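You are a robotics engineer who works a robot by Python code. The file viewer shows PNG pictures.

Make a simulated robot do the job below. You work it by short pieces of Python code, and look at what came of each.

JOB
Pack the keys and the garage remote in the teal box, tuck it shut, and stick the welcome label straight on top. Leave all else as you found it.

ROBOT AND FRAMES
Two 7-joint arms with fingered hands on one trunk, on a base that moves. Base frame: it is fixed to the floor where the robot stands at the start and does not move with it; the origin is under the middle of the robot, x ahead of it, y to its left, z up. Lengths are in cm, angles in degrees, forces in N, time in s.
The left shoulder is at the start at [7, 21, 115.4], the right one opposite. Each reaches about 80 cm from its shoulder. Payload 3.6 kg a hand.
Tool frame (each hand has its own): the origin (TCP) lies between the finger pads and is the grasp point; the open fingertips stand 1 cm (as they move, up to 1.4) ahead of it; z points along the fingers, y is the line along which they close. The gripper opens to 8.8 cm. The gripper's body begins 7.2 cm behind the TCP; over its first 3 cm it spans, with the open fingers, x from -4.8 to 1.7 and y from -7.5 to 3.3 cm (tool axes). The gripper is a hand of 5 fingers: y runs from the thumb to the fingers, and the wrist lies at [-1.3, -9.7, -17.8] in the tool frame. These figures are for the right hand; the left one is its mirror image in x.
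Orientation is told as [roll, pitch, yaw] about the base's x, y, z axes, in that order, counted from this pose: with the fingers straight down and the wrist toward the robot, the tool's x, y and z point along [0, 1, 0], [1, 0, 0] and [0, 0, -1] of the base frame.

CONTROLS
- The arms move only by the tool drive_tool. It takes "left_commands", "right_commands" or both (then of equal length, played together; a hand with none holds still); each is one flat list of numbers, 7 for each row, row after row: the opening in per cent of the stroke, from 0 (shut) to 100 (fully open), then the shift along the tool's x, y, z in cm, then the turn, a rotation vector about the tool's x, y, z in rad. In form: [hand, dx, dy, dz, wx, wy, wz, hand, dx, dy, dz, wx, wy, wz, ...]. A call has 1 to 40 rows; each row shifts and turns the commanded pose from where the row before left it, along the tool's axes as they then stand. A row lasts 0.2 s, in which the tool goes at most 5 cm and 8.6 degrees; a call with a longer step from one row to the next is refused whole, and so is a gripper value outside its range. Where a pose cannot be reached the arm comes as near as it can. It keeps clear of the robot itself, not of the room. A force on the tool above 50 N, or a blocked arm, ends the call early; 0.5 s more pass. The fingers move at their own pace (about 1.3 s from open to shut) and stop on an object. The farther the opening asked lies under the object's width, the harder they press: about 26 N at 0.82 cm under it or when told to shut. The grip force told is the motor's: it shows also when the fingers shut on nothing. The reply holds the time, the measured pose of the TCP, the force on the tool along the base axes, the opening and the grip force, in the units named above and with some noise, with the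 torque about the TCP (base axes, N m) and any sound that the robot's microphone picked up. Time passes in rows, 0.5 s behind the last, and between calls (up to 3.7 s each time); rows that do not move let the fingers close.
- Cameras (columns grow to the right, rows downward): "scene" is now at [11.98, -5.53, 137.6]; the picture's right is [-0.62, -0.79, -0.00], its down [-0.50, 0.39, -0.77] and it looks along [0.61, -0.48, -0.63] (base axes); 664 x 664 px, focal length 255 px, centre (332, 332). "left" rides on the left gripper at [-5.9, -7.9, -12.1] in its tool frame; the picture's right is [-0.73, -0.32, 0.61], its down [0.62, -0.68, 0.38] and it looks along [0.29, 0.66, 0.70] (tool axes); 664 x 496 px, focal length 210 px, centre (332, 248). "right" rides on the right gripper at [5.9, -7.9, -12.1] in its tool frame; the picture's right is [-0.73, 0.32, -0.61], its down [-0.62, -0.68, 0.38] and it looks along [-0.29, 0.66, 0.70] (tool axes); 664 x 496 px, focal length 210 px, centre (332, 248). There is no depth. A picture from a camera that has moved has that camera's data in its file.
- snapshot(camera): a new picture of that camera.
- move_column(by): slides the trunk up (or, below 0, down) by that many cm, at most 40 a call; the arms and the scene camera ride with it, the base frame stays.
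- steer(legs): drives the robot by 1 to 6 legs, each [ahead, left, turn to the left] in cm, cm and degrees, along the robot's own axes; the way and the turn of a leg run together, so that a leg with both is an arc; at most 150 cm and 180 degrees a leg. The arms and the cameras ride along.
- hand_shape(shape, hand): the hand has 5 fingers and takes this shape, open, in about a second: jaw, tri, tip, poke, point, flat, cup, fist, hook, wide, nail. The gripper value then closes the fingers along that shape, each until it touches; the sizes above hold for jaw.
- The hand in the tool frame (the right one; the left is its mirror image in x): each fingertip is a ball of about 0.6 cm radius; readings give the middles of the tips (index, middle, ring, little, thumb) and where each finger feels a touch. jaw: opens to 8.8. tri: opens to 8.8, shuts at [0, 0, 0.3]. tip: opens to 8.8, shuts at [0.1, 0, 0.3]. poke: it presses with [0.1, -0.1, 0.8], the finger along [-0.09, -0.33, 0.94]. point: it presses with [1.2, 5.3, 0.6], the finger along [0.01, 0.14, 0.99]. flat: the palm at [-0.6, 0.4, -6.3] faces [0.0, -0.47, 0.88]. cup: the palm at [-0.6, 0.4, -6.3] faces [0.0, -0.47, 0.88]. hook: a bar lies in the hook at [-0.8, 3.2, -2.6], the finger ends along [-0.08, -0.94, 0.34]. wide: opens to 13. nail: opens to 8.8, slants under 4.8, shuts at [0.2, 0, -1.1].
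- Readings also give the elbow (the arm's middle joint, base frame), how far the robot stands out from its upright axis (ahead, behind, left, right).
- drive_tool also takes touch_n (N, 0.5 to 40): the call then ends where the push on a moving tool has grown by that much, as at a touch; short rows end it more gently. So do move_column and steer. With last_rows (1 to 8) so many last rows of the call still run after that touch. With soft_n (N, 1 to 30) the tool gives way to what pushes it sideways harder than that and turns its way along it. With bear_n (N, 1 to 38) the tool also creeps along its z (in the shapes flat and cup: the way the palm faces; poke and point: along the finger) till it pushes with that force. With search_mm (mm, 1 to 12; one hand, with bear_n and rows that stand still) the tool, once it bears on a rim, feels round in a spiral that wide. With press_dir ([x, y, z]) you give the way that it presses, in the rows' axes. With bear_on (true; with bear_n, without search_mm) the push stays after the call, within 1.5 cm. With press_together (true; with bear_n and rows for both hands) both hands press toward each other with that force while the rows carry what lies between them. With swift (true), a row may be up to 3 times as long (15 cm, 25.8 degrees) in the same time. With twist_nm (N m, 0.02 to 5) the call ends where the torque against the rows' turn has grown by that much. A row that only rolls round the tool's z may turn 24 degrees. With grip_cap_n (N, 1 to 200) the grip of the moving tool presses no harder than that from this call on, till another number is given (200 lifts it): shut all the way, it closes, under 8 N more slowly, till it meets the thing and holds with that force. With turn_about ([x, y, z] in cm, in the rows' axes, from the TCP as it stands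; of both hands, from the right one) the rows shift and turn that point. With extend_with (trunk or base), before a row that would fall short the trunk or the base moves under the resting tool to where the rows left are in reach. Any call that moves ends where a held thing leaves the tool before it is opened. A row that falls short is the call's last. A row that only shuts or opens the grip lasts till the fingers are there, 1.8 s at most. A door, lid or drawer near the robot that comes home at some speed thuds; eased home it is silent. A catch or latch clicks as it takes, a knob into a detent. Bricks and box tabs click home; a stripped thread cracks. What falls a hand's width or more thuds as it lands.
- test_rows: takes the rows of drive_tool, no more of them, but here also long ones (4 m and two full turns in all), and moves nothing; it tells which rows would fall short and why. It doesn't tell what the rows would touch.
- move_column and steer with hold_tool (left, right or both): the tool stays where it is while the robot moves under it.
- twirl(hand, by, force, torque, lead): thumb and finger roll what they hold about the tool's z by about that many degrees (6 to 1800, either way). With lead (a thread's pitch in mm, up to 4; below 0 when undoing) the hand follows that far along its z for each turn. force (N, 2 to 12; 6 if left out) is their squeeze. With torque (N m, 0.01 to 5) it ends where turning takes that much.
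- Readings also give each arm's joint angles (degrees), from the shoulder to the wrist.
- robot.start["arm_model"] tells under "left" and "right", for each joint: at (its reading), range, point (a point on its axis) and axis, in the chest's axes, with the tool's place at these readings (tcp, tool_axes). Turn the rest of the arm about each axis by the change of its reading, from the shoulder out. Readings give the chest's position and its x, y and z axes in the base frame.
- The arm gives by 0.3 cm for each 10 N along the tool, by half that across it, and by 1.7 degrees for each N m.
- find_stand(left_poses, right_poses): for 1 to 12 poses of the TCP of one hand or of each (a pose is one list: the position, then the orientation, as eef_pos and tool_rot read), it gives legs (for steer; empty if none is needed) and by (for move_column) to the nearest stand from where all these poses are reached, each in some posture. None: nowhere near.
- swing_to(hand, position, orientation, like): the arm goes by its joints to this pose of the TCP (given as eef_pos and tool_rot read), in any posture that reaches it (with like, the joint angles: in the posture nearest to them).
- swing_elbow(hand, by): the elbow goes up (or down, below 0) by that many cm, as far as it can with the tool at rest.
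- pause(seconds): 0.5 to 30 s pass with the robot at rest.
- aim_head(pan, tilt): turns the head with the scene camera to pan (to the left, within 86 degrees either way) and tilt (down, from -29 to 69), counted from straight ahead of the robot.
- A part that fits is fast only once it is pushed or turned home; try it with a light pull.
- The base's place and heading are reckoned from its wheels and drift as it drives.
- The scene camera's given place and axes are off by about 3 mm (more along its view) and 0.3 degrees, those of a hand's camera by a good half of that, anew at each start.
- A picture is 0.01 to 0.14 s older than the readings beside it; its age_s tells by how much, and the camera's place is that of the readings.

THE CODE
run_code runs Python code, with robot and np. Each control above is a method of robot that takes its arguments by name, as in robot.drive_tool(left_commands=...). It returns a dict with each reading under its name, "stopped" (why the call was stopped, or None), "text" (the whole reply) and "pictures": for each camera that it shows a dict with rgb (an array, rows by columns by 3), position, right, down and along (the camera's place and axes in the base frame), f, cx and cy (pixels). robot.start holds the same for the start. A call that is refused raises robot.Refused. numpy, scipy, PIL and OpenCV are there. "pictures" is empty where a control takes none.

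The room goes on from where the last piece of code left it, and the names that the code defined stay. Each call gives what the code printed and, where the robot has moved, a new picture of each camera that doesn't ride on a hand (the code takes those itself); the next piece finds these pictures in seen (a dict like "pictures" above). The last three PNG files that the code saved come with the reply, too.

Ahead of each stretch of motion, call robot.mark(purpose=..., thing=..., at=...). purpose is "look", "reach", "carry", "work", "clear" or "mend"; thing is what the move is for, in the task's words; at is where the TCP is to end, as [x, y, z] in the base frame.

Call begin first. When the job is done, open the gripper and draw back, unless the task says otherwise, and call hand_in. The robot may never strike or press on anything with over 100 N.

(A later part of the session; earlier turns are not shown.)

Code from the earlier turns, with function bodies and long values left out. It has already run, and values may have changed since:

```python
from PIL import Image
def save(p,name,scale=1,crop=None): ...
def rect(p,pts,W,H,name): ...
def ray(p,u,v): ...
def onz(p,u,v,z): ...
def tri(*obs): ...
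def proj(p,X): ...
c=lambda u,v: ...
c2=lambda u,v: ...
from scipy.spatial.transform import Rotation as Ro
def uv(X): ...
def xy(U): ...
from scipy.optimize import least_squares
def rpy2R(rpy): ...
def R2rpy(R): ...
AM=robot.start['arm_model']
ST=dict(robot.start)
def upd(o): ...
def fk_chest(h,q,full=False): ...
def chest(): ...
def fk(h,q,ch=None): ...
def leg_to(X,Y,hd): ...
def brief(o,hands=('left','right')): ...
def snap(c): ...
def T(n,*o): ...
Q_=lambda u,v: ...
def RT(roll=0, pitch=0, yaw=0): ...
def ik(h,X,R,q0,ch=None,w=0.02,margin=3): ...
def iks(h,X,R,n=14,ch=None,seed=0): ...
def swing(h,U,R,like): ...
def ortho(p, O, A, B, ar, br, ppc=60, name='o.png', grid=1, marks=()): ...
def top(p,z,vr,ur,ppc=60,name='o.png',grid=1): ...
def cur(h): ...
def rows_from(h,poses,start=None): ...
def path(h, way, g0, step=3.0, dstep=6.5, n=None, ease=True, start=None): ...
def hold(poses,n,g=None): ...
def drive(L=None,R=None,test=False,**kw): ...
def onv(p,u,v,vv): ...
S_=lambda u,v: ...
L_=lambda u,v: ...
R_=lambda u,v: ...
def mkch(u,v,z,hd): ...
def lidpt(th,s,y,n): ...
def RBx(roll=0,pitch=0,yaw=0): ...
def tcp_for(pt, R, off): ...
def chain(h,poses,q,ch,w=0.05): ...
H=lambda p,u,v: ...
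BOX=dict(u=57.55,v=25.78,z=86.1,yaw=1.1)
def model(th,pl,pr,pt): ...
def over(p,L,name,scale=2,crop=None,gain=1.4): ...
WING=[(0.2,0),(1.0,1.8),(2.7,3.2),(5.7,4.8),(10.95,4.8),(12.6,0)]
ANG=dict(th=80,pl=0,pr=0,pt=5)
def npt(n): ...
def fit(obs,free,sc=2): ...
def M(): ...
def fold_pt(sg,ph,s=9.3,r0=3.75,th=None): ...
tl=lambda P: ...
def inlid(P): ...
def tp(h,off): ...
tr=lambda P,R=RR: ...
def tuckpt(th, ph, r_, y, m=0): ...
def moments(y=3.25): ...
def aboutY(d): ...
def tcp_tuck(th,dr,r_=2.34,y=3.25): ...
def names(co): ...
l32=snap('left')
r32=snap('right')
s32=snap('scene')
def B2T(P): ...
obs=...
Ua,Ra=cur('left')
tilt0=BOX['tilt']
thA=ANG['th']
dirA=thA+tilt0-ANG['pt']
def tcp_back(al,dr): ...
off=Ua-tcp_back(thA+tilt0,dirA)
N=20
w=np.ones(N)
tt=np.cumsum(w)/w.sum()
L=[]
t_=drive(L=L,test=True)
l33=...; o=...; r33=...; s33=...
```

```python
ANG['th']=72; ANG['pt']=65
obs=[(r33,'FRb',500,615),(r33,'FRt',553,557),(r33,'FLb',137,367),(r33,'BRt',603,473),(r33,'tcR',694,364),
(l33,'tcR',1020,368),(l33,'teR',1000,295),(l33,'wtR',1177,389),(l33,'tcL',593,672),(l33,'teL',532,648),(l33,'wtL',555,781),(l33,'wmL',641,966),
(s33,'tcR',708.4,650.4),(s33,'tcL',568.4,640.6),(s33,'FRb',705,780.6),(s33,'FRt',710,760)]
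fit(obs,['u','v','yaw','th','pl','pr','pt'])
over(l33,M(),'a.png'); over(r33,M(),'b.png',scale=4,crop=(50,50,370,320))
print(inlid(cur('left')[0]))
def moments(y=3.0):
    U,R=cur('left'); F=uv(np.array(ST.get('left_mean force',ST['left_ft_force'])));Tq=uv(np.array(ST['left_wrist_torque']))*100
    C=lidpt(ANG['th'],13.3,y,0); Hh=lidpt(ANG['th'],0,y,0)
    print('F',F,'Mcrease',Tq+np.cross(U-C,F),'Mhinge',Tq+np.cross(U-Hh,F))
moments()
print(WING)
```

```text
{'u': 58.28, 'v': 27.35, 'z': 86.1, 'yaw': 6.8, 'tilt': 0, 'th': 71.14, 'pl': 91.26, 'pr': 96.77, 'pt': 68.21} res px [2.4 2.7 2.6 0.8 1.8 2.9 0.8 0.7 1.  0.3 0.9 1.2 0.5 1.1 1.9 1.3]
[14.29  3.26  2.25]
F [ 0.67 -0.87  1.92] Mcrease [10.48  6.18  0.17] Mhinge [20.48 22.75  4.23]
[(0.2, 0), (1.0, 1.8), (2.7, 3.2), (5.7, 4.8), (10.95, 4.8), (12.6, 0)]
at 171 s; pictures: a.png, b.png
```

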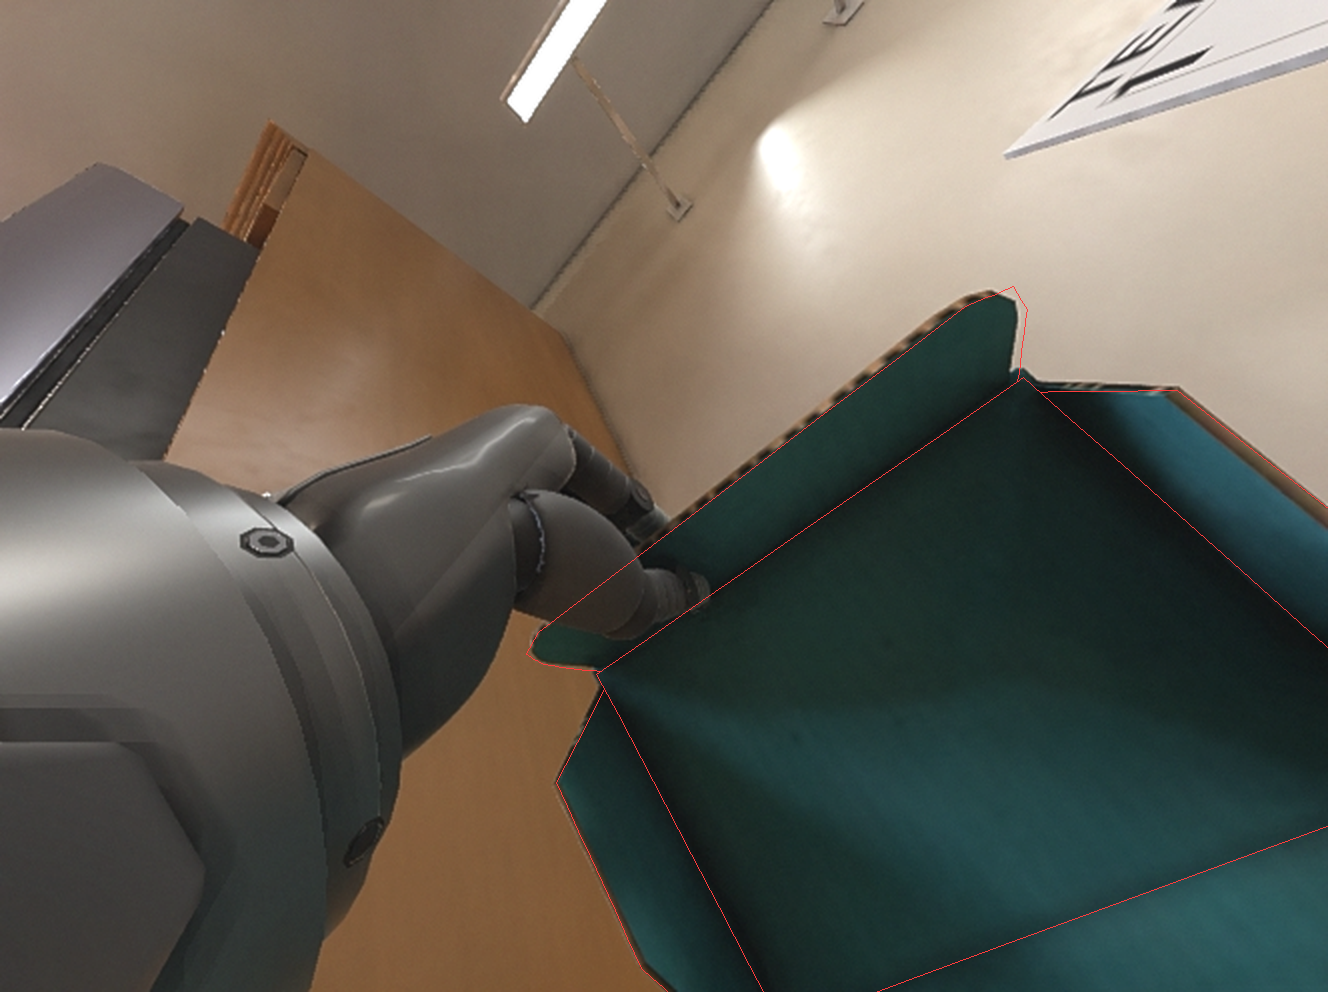

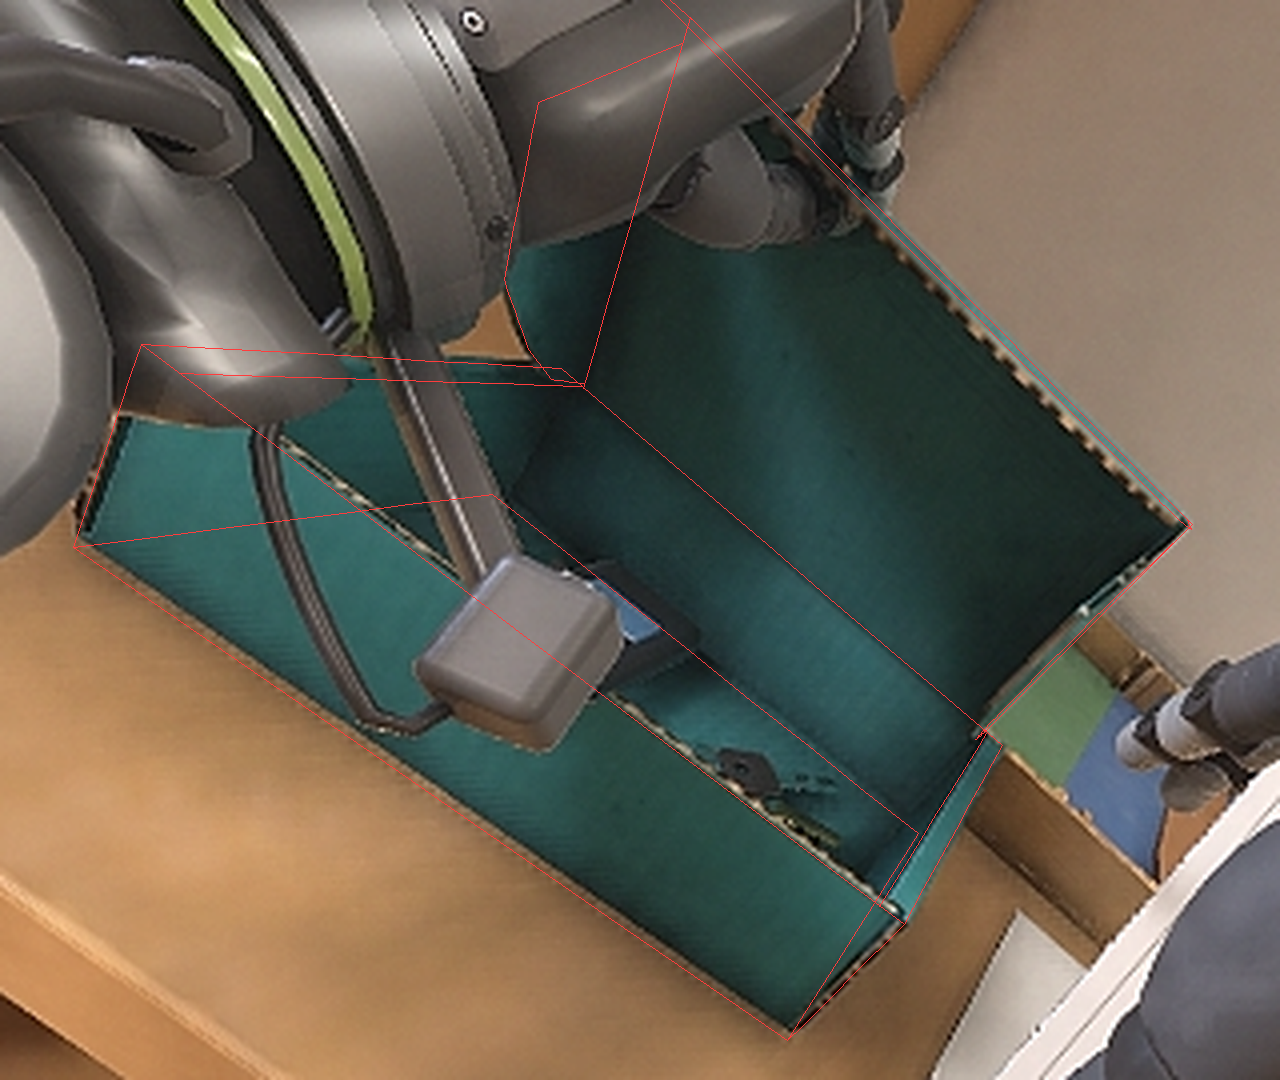

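```python
Ua,Ra=cur('left'); thA=ANG['th']; dirA=thA-ANG['pt']
def tcp_t(th,dr): return tuckpt(th,th-dr,2.45,3.26,0)
off=Ua-tcp_t(thA,dirA); print(off,dirA)
N=10; w=np.ones(N); w[0]=w[-1]=0.4; w[1]=w[-2]=0.8; tt=np.cumsum(w)/w.sum()
L=[(tcp_t(thA+(48-thA)*t,dirA-4*t)+off+np.array([0,0,-0.1]),aboutY(-4*t)@Ra,0) for t in tt]
print(L[-1][0])
t_=drive(L=L,test=True); print(t_['text'])
if 'every row' in t_['text']:
    robot.mark(purpose='work',thing='teal box: draw the lid forward',at=xy(L[-1][0]).tolist())
    o=drive(L=hold(L,3),bear_n=4,press_dir=[0,-1,0]); brief(o,['left'])
    l34=snap('left'); r34=snap('right'); s34=snap('scene')
    ANG['th']=48; ANG['pt']=50
    over(l34,M(),'a.png'); over(r34,M(),'b.png'); over(s34,M(),'c.png',scale=6,crop=(270,290,400,420))
```

```text
[-0.   -0.    0.09] 2.9247722971839067
[46.63 29.24 95.93]
every row is in reach
left fingertips at the last pose, as now bent (base frame): [[41.5, 36.1, 96.0], [41.0, 37.3, 96.1], [40.3, 38.6, 96.1], [39.3, 39.7, 96.1], [41.4, 36.5, 95.1]]
stopped: None | clock 173.8 | base [-8.03, 9.17, 10.4] chest [-7.79, 9.6, 127.02]
left uv [46.58 29.07 97.31] rot [12.0, -88.5, 0.6] F [1.0, -0.5, 1.6] T [0.07, 0.05, 0.04] gap 0.0 gf 20.0 q [4.8, 25.5, -39.2, 85.5, -123.6, -61.8, 139.8] elb [ 4.96 43.38 98.97]
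  >> left_mean force: [0.82, 0.5, 1.85]
  >> left_touch: [[-0.5, -0.12, 0.31], [0.75, -0.12, 0.23], [2.31, -0.11, -0.18], [3.46, -0.21, -1.08], [0.0, -0.41, 0.16]]
  >> right_mean force: [-0.26, -0.24, -0.1]
  >> left joints allow a turn about the tool's z of: [140.0, -100.0]
at 174 s; pictures: scene, a.png, b.png, c.png
```

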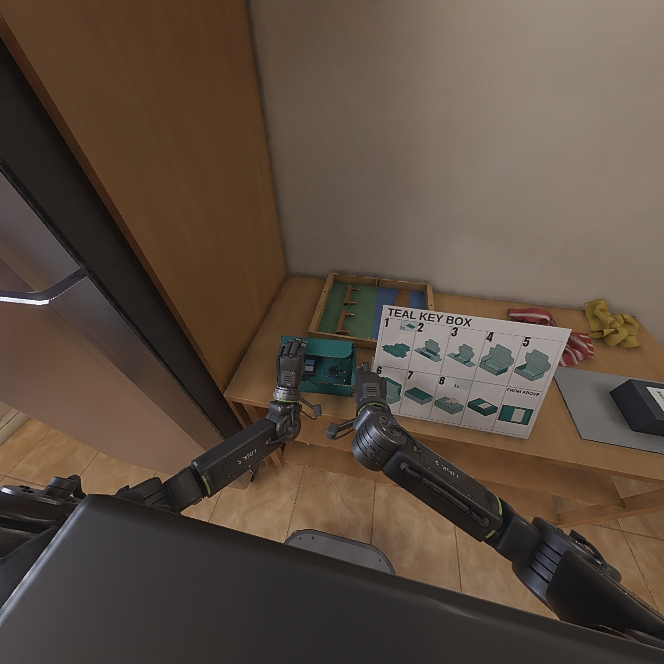

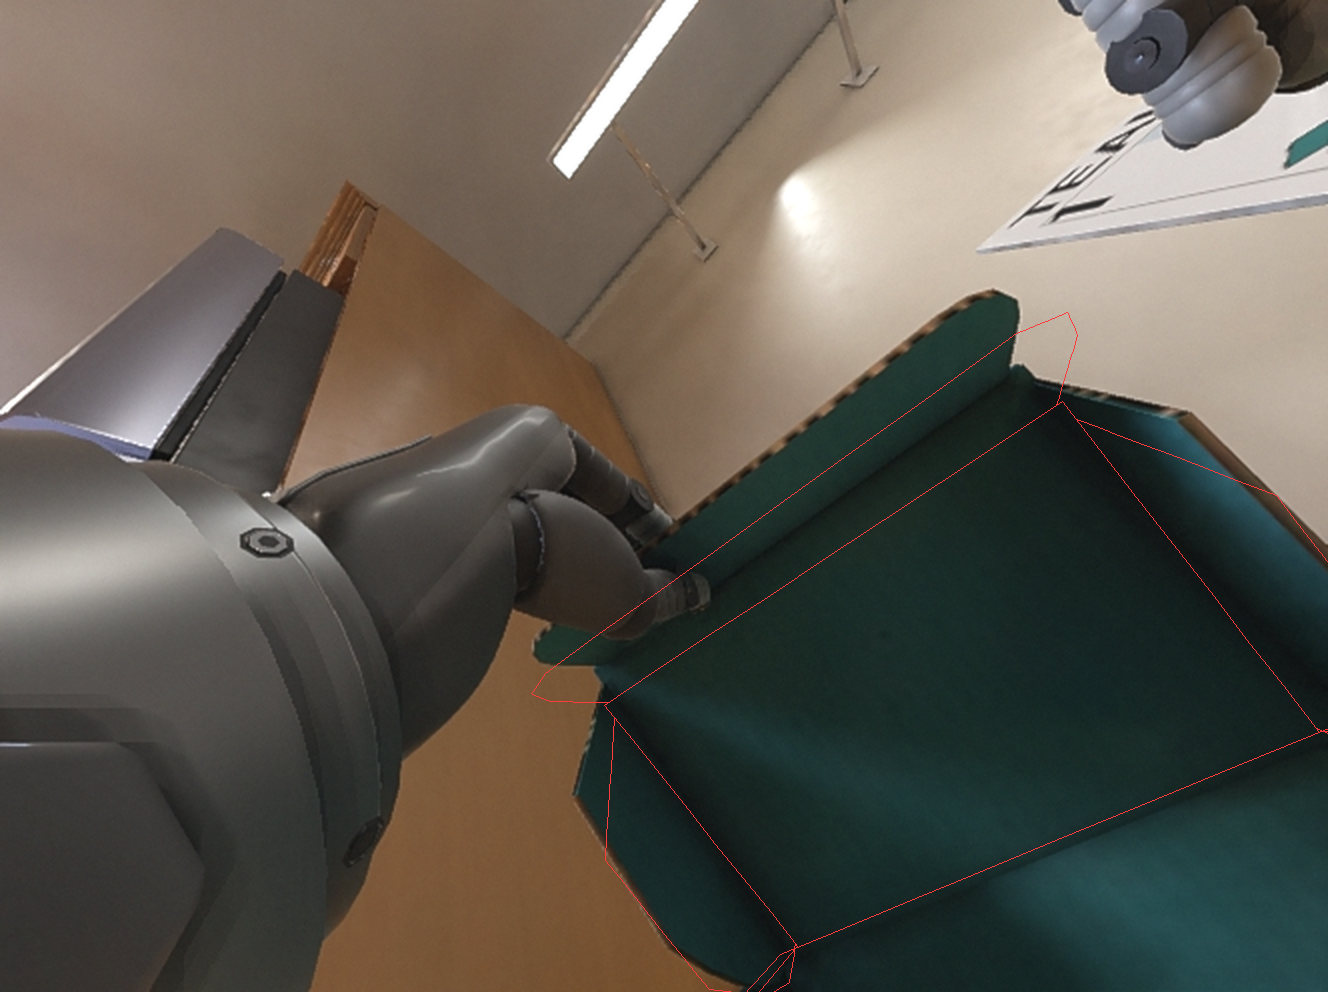

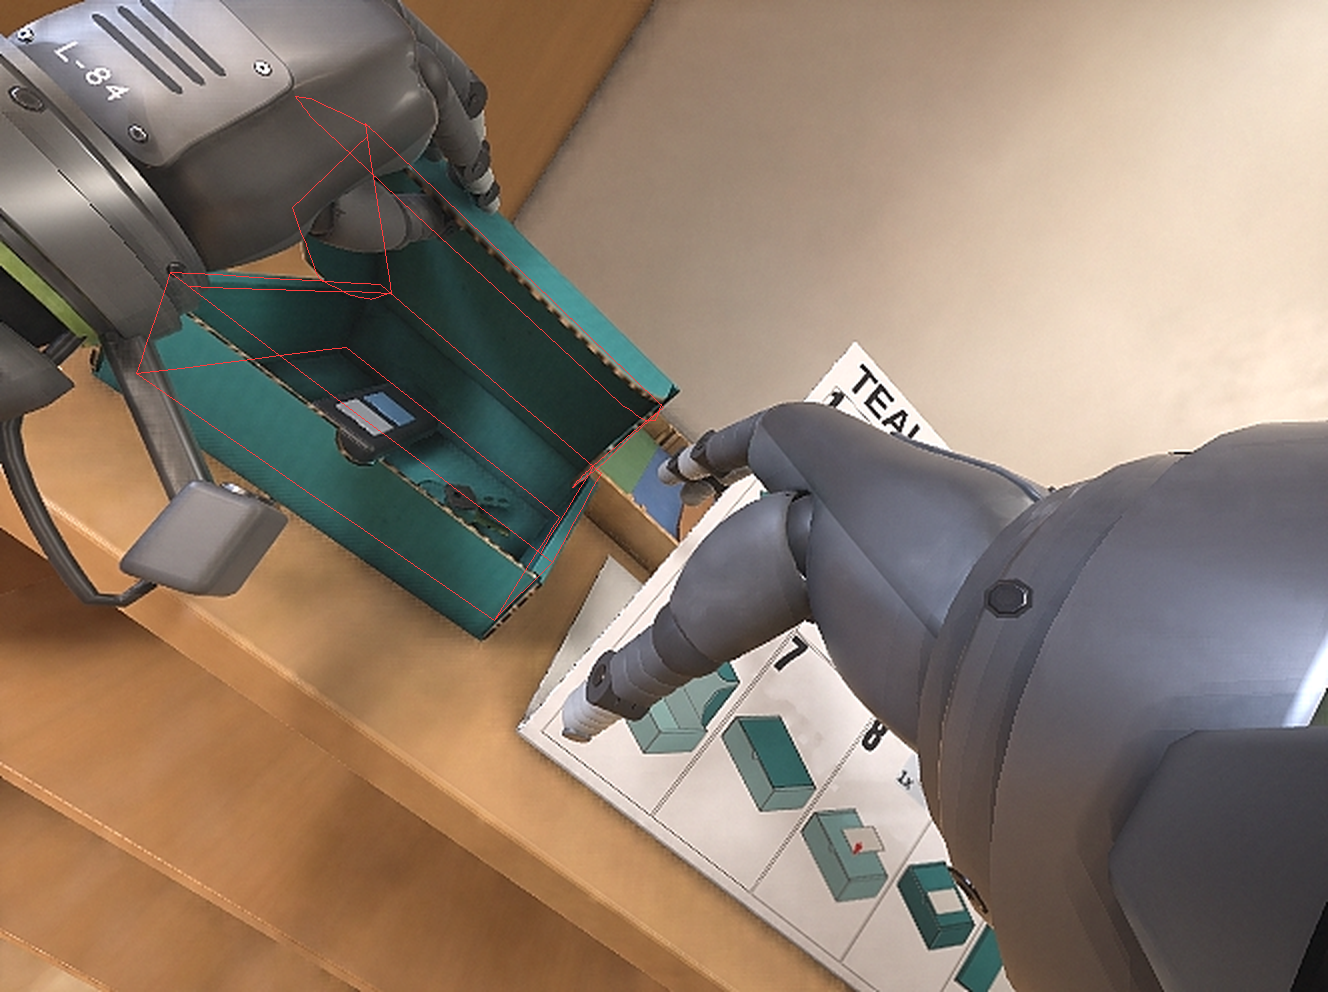

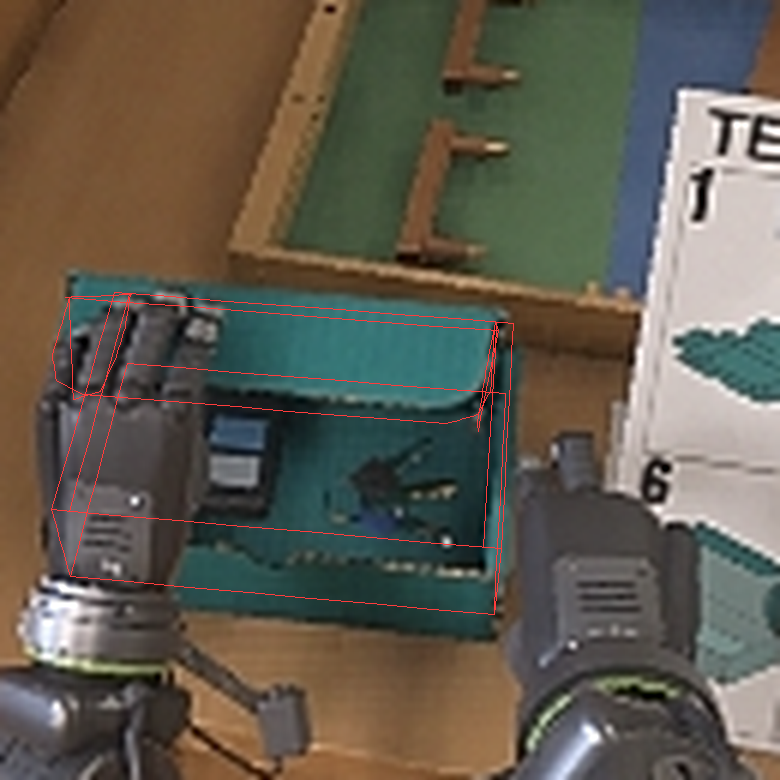

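```python
ANG['th']=58; ANG['pt']=58
obs=[(r34,'FRb',484,640),(r34,'FRt',543,581),(r34,'FLb',92,372),(r34,'BRt',597,478),(r34,'tcR',679,390),
(l34,'tcR',1020,365),(l34,'teR',1003,294),(l34,'wtR',1186,412),(l34,'tcL',593,672),(l34,'teL',532,650),(l34,'wtL',572,793),(l34,'wmL',668,948),
(s34,'tcR',709.4,685),(s34,'tcL',562.6,670.6),(s34,'FRb',705,792.6),(s34,'FRt',710,773.4)]
fit(obs,['u','v','yaw','th','pl','pr','pt'])
over(l34,M(),'a.png'); over(r34,M(),'b.png',scale=4,crop=(30,50,370,340))
im=Image.fromarray(np.clip(np.asarray(r34['rgb']).astype(float)*2,0,255).astype(np.uint8)).crop((90,90,350,320)).resize((1300,1150),Image.LANCZOS); im.save('c.png')
print(inlid(cur('left')[0])); moments()
```

```text
{'u': 56.33, 'v': 26.99, 'z': 86.1, 'yaw': 6.24, 'tilt': 0, 'th': 58.56, 'pl': 90.61, 'pr': 97.09, 'pt': 61.51} res px [2.3 1.8 3.2 3.  2.3 3.  1.3 2.3 1.6 1.3 1.  1.  0.8 1.2 2.3 1.6]
[14.5   3.13  2.23]
F [0.89 0.36 1.85] Mcrease [7.51 8.33 3.22] Mhinge [ 2.06 31.2   1.43]
at 174 s; pictures: a.png, b.png, c.png
```

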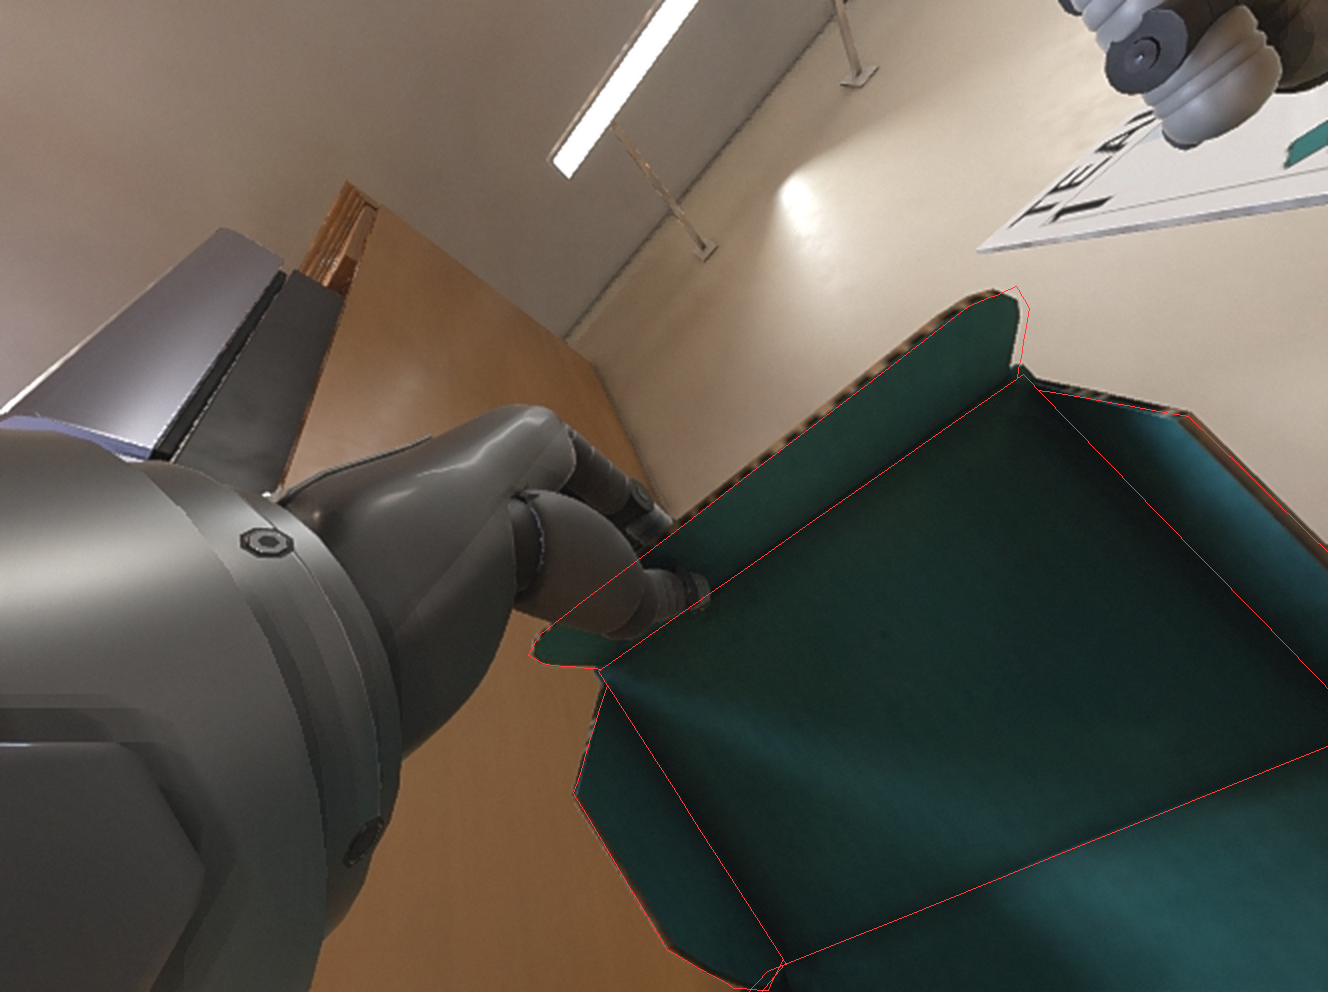

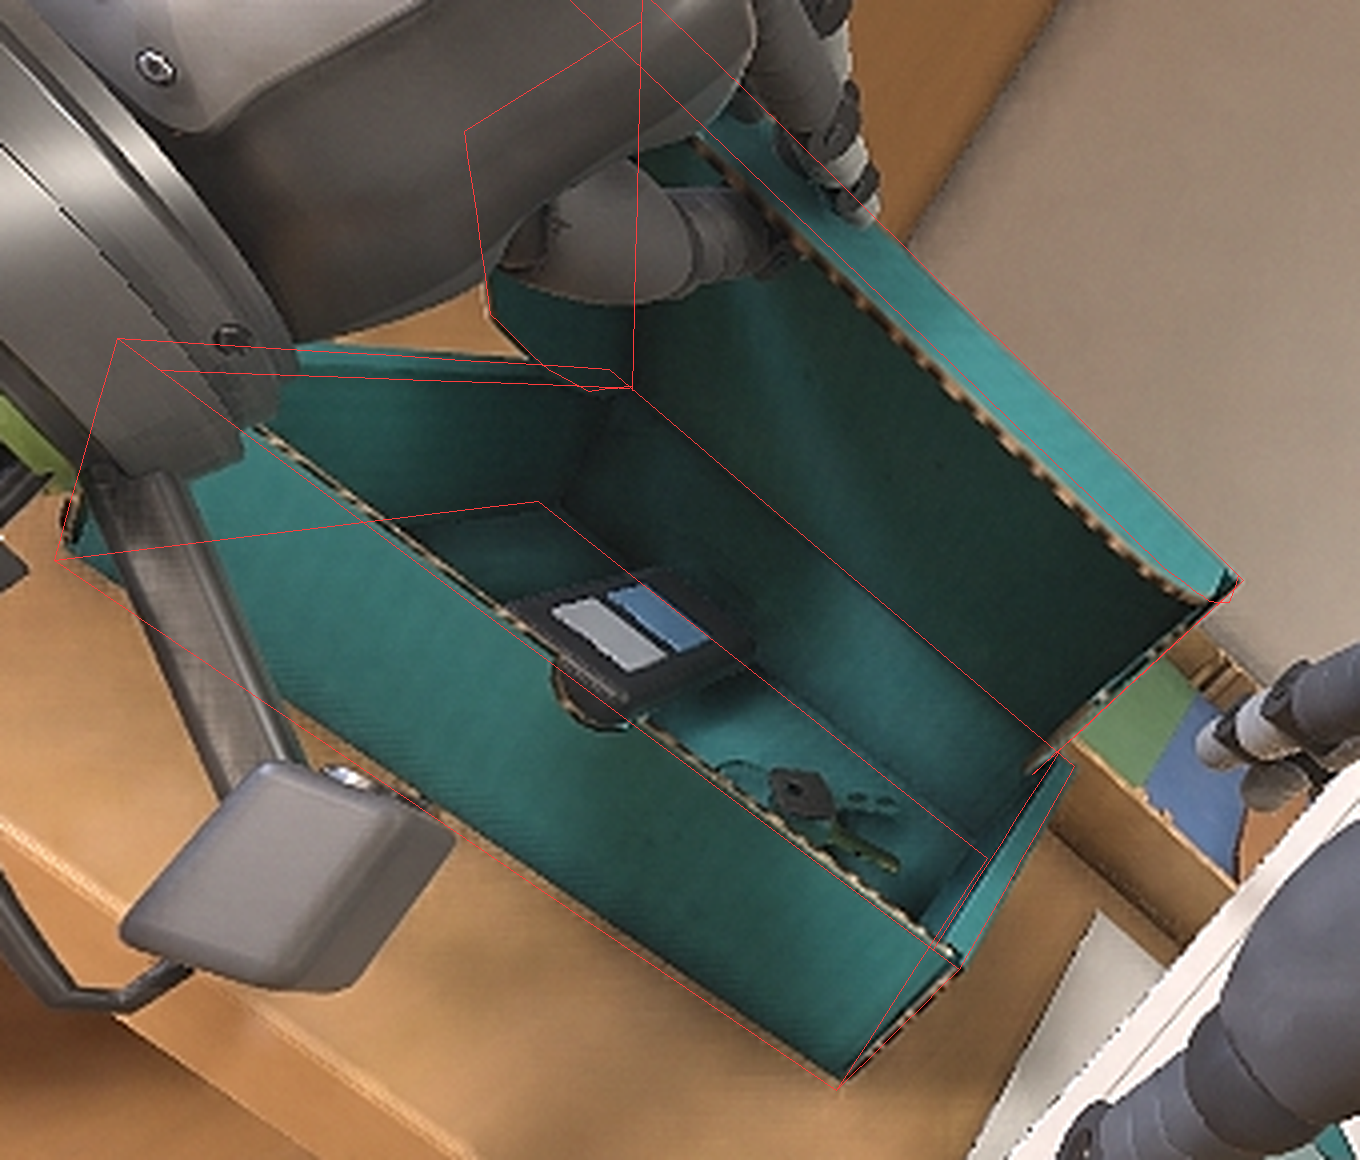

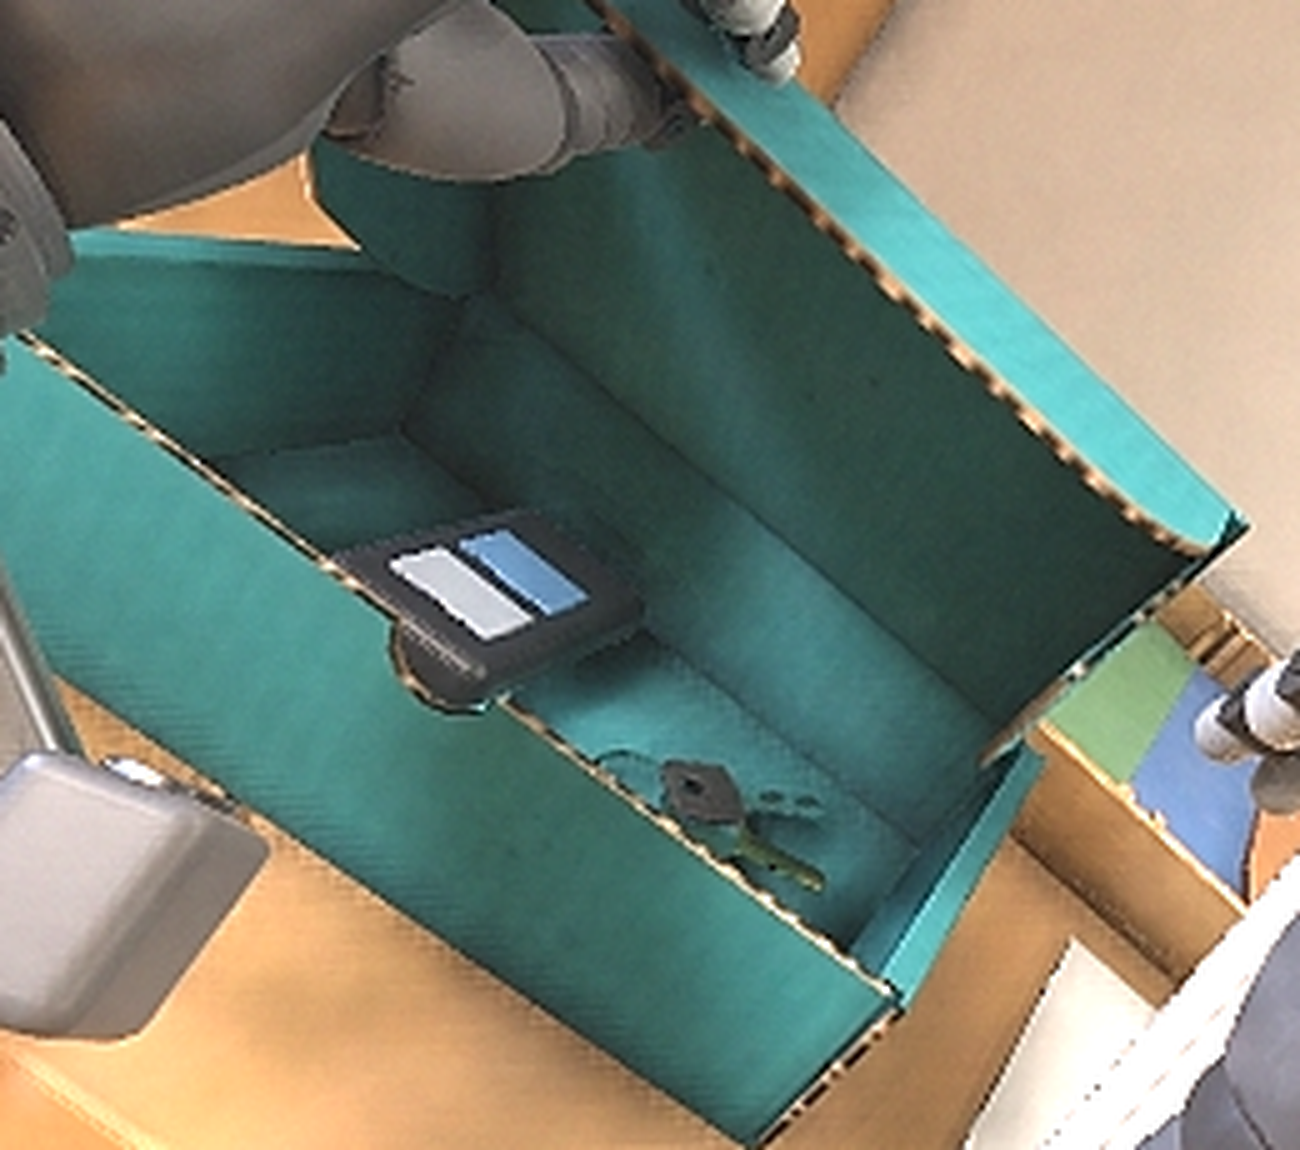

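```python
Ua,Ra=cur('left')
ex=np.array([np.cos(np.radians(BOX['yaw'])),np.sin(np.radians(BOX['yaw'])),0]); ey=np.array([-ex[1],ex[0],0]); ez=np.array([0,0,1.])
L=path('left',[(Ua-0.9*ex-1.3*ez,Ra,0),(Ua-1.9*ex-2.8*ez,Ra,0)],0,step=0.7)
def foff(g): return np.array([0.0,0.6+0.044*g,0.3])   # finger tips' line, in the plane of the thumb
def toff(g): return np.array([0.0,-0.7-0.043*g,0.25])
def byfinger(u_,z_,y_,pitch,g):
    R=RBx(0,pitch,0); P=B2T([0,y_,0]); P=P+ex*(u_-P[0])/ex[0]; P[2]=z_
    return (tcp_for(P,R,foff(g)),R,g)
way=[byfinger(47.5,98.0,3.1,-80,40),byfinger(49.3,100.9,2.8,-63,85),byfinger(50.8,102.3,1.6,-40,100),byfinger(52.8,102.6,0,-10,100)]
L2=path('left',way,0,step=2.0,dstep=6.0,start=(L[-1][0],L[-1][1]))
for P in L2: print(P[0].round(1),round(P[2]),'thumb',(P[0]+uv(P[1]@toff(P[2]))).round(1),'fing',(P[0]+uv(P[1]@foff(P[2]))).round(1))
t_=drive(L=L+L2,test=True); print(t_['text'])
q=ST['left_joint angles']
for P in L2[::3]+[L2[-1]]:
    q,e1,e2=ik('left',xy(P[0]),P[1],q); print(q.round(0),round(e1,2),round(e2,1))
```

```text
[45.4 28.9 94.8] 10 thumb [45.6 29.  93.7] fing [45.7 29.  95.8]
[46.5 29.  95.4] 29 thumb [46.5 29.  93.5] fing [47.1 29.1 97.3]
[46.9 29.1 96. ] 48 thumb [46.5 29.  93.3] fing [47.8 29.1 98.6]
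[47.  29.  96.5] 62 thumb [46.2 28.9 93.2] fing [48.3 29.1 99.6]
[47.1 28.9 96.9] 77 thumb [45.7 28.7 93.1] fing [ 48.9  29.1 100.4]
[47.1 28.7 97.4] 87 thumb [45.1 28.5 93.4] fing [ 49.5  29.  101.1]
[47.  28.5 97.9] 90 thumb [44.6 28.2 94. ] fing [ 49.8  28.8 101.5]
[46.9 28.1 98.4] 94 thumb [44.  27.8 94.7] fing [ 50.2  28.5 101.8]
[46.8 27.8 98.9] 97 thumb [43.5 27.4 95.4] fing [ 50.5  28.2 102.1]
[46.8 27.5 99.4] 100 thumb [43.1 27.1 96.1] fing [ 50.9  27.9 102.3]
[ 46.9  27.2 100. ] 100 thumb [42.8 26.8 97. ] fing [ 51.2  27.7 102.4]
[ 47.   26.9 100.4] 100 thumb [42.7 26.5 97.9] fing [ 51.6  27.4 102.5]
[ 47.2  26.6 100.9] 100 thumb [42.7 26.2 98.8] fing [ 51.9  27.2 102.5]
[ 47.5  26.4 101.4] 100 thumb [42.8 25.9 99.8] fing [ 52.3  26.9 102.6]
[ 47.7  26.2 101.8] 100 thumb [ 42.9  25.6 100.5] fing [ 52.6  26.7 102.6]
[ 47.9  26.1 102. ] 100 thumb [ 43.   25.5 100.9] fing [ 52.8  26.6 102.6]
every row is in reach
left fingertips at the last pose, as now bent (base frame): [[43.3, 33.3, 101.7], [43.0, 34.6, 101.9], [42.5, 36.0, 102.2], [41.9, 37.1, 103.1], [42.3, 33.5, 101.5]]
[   3.   24.  -40.   83. -124.  -64.  140.] 0.0 0.0
[  -1.   24.  -33.   99. -103.  -45.  118.] 0.0 0.0
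[  3.  30. -36. 113. -61. -48.  84.] 0.0 0.0
[ 12.  33. -39. 121. -29. -63.  63.] 0.0 0.0
[ 16.  19. -26. 122.  -9. -78.  37.] 0.0 0.0
[ 14. -20.   1. 116. -21. -78.  -5.] 1.45 3.4
[ 14. -20.   1. 116. -21. -78.  -5.] 1.45 3.4
at 174 s; pictures: scene
```

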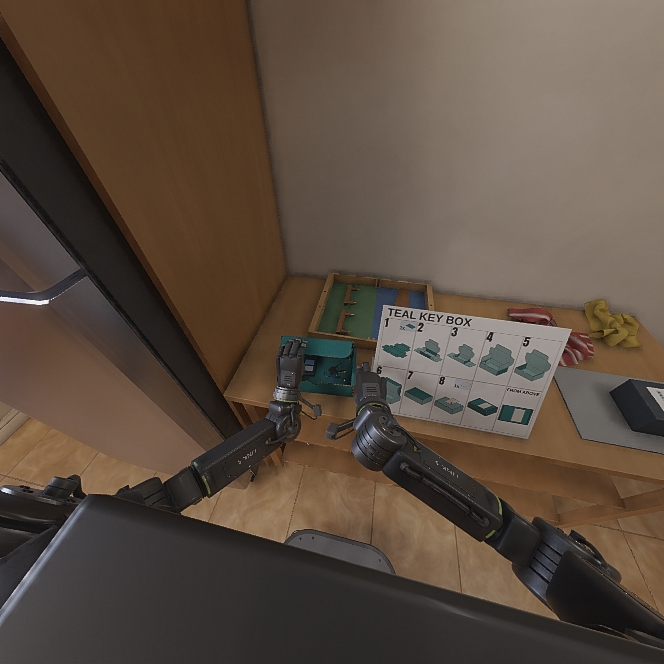

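```python
def postures(h,U,R,ch,q0,label=''):
    # walk along the null space from q0 and print the postures with wrist margin
    X=xy(U); res=[]
    cp,cR=ch; Xc=cR.T@(X-cp); Rc=cR.T@R; rg=np.array(AM[h]['range'])
    for q2 in (10,20,30,40,50,60,70):
        def f(x):
            q=np.r_[x[0],q2,x[1:]]; p_,r_=fk_chest(h,q); return np.r_[p_-Xc,Ro.from_matrix(r_@Rc.T).as_rotvec()*30]
        s=least_squares(f,np.r_[q0[0],q0[2:]],max_nfev=60); q=np.r_[s.x[0],q2,s.x[1:]]
        if np.abs(s.fun).max()<0.2: res.append((q.round(0).astype(int).tolist(),uv(fk(h,q,ch)[2][3]).round(0).tolist()))
    print(label); [print('   ',*r) for r in res]
cz=uv(np.array(ST['chest position'])); print(cz)
for dz in (0,12):
    ch=mkch(cz[0],cz[1],127+dz,0.9)
    for U,pt_ in [((47.9,26.1,102),-10),((44.3,25.7,92),3),((46,26,88),-30)]:
        postures('left',np.array(U),RBx(0,pt_,0),ch,np.array([15,30,-35,110,-10,-70,45.]),f'dz {dz} {U} pitch {pt_}')
```

```text
[ -6.1   10.75 127.02]
dz 0 (47.9, 26.1, 102) pitch -10
    [23, 10, -20, 116, -3, -92, 26] [15.0, 37.0, 100.0]
    [27, 20, -29, 116, 4, -92, 37] [16.0, 41.0, 102.0]
    [35, 30, -40, 116, 11, -90, 50] [18.0, 46.0, 106.0]
    [49, 40, -58, 116, 20, -86, 65] [20.0, 50.0, 112.0]
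dz 0 (44.3, 25.7, 92) pitch 3
    [15, 10, -20, 109, 0, -90, 27] [11.0, 37.0, 98.0]
    [20, 20, -30, 109, 7, -89, 38] [13.0, 41.0, 100.0]
    [28, 30, -43, 109, 15, -86, 51] [15.0, 46.0, 104.0]
    [45, 40, -66, 109, 25, -80, 68] [19.0, 50.0, 110.0]
dz 0 (46, 26, 88) pitch -30
    [-3, 10, -22, 106, -32, -43, 44] [2.0, 36.0, 96.0]
    [3, 20, -32, 106, -33, -50, 58] [4.0, 41.0, 98.0]
    [11, 30, -46, 106, -32, -57, 72] [8.0, 46.0, 100.0]
    [33, 40, -75, 106, -27, -68, 93] [15.0, 50.0, 106.0]
dz 12 (47.9, 26.1, 102) pitch -10
    [12, 10, -21, 105, -8, -70, 29] [9.0, 36.0, 110.0]
    [17, 20, -31, 105, -4, -71, 42] [11.0, 41.0, 112.0]
    [25, 30, -46, 105, 1, -72, 56] [14.0, 46.0, 115.0]
    [46, 40, -74, 105, 9, -70, 77] [19.0, 50.0, 122.0]
dz 12 (44.3, 25.7, 92) pitch 3
    [10, 10, -23, 92, -4, -67, 31] [8.0, 36.0, 109.0]
    [16, 20, -36, 92, 2, -67, 44] [10.0, 41.0, 111.0]
    [27, 30, -55, 92, 10, -66, 60] [14.0, 46.0, 115.0]
dz 12 (46, 26, 88) pitch -30
    [1, 10, -27, 79, -59, -30, 79] [3.0, 36.0, 109.0]
    [8, 20, -45, 79, -54, -41, 91] [7.0, 41.0, 110.0]
    [30, 30, -83, 79, -40, -58, 112] [15.0, 45.0, 115.0]
at 174 s; pictures: none, as the robot has not moved
```

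```python
robot.mark(purpose='work',thing='teal box: draw the lid forward',at=xy(L[-1][0]).tolist())
o=drive(L=hold(L,4)); brief(o,['left'])
l35=snap('left'); r35=snap('right')
way=[byfinger(47.5,98.0,3.1,-80,40),byfinger(49.3,100.9,2.6,-63,85),byfinger(50.8,102.3,1.0,-38,100)]
ANG['th']=40; ANG['pt']=45; BOX['u']=57.5; moments()
L2=path('left',way,0,step=2.0,dstep=6.0)
robot.mark(purpose='clear',thing='teal box: tuck flap',at=xy(L2[-1][0]).tolist())
o=drive(L=L2,grip_cap_n=200); brief(o,['left'])
robot.mark(purpose='reach',thing='teal box: lid',at=xy(L2[-1][0]).tolist())
o=upd(robot.move_column(by=12,hold_tool='both')); brief(o)
l36=snap('left'); r36=snap('right'); s36=snap('scene')
save(l36,'a.png',2); save(r36,'b.png',2); save(r35,'c.png',2)
```

```text
stopped: None | clock 176.1 | base [-8.03, 9.17, 10.4] chest [-7.75, 9.57, 126.98]
left uv [44.74 28.89 94.71] rot [15.1, -88.9, -2.7] F [-1.0, -0.2, 2.8] T [0.11, -0.06, -0.03] gap 0.0 gf 19.9 q [3.4, 24.7, -41.3, 81.3, -126.0, -67.2, 142.4] elb [ 4.16 42.57 98.43]
  >> left_mean force: [-1.77, -0.08, 4.0]
  >> left_touch: [[-0.55, -0.07, 0.34], [0.79, 0.0, 0.17], [2.18, -0.08, -0.07], [3.46, -0.39, -1.05], [-0.11, -0.33, 0.21]]
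  >> right_mean force: [-0.05, 0.15, -0.25]
  >> left joints allow a turn about the tool's z of: [140.0, -70.0]
F [-1.76  0.21  4.  ] Mcrease [ 9.97  1.38 -3.44] Mhinge [ 3.72 26.85 -7.55]
stopped: None | clock 179.7 | base [-8.03, 9.17, 10.4] chest [-7.78, 9.62, 127.01]
left uv [46.62 27.13 99.38] rot [-0.2, -37.7, 16.1] F [0.1, 0.5, -1.0] T [0.01, 0.02, -0.01] gap 8.29 gf 0.0 q [3.8, 21.3, -26.8, 122.0, -28.4, -57.1, 47.7] elb [ 4.79 41.99 98.13]
  >> left joints allow a turn about the tool's z of: [280.0, -50.0]
stopped: None | clock 181.9 | base [-8.03, 9.17, 10.4] chest [-7.75, 9.61, 138.73]
left uv [46.61 27.15 99.35] rot [-0.2, -37.7, 16.1] F [-0.5, -0.7, 0.4] T [0.0, 0.03, -0.01] gap 8.29 gf 0.0 q [-2.7, 16.0, -25.7, 102.3, -47.5, -37.7, 64.7] elb [  1.57  39.02 108.96]
right uv [38.9  12.64 93.56] rot [0.4, -25.6, 18.9] F [0.6, 0.2, 0.2] T [-0.01, 0.0, 0.0] gap 8.66 gf 0.1 q [15.8, 18.8, -67.9, 96.7, -38.8, -58.3, 78.0] elb [ 10.28 -17.52 110.27]
at 182 s; pictures: scene, a.png, b.png, c.png
```

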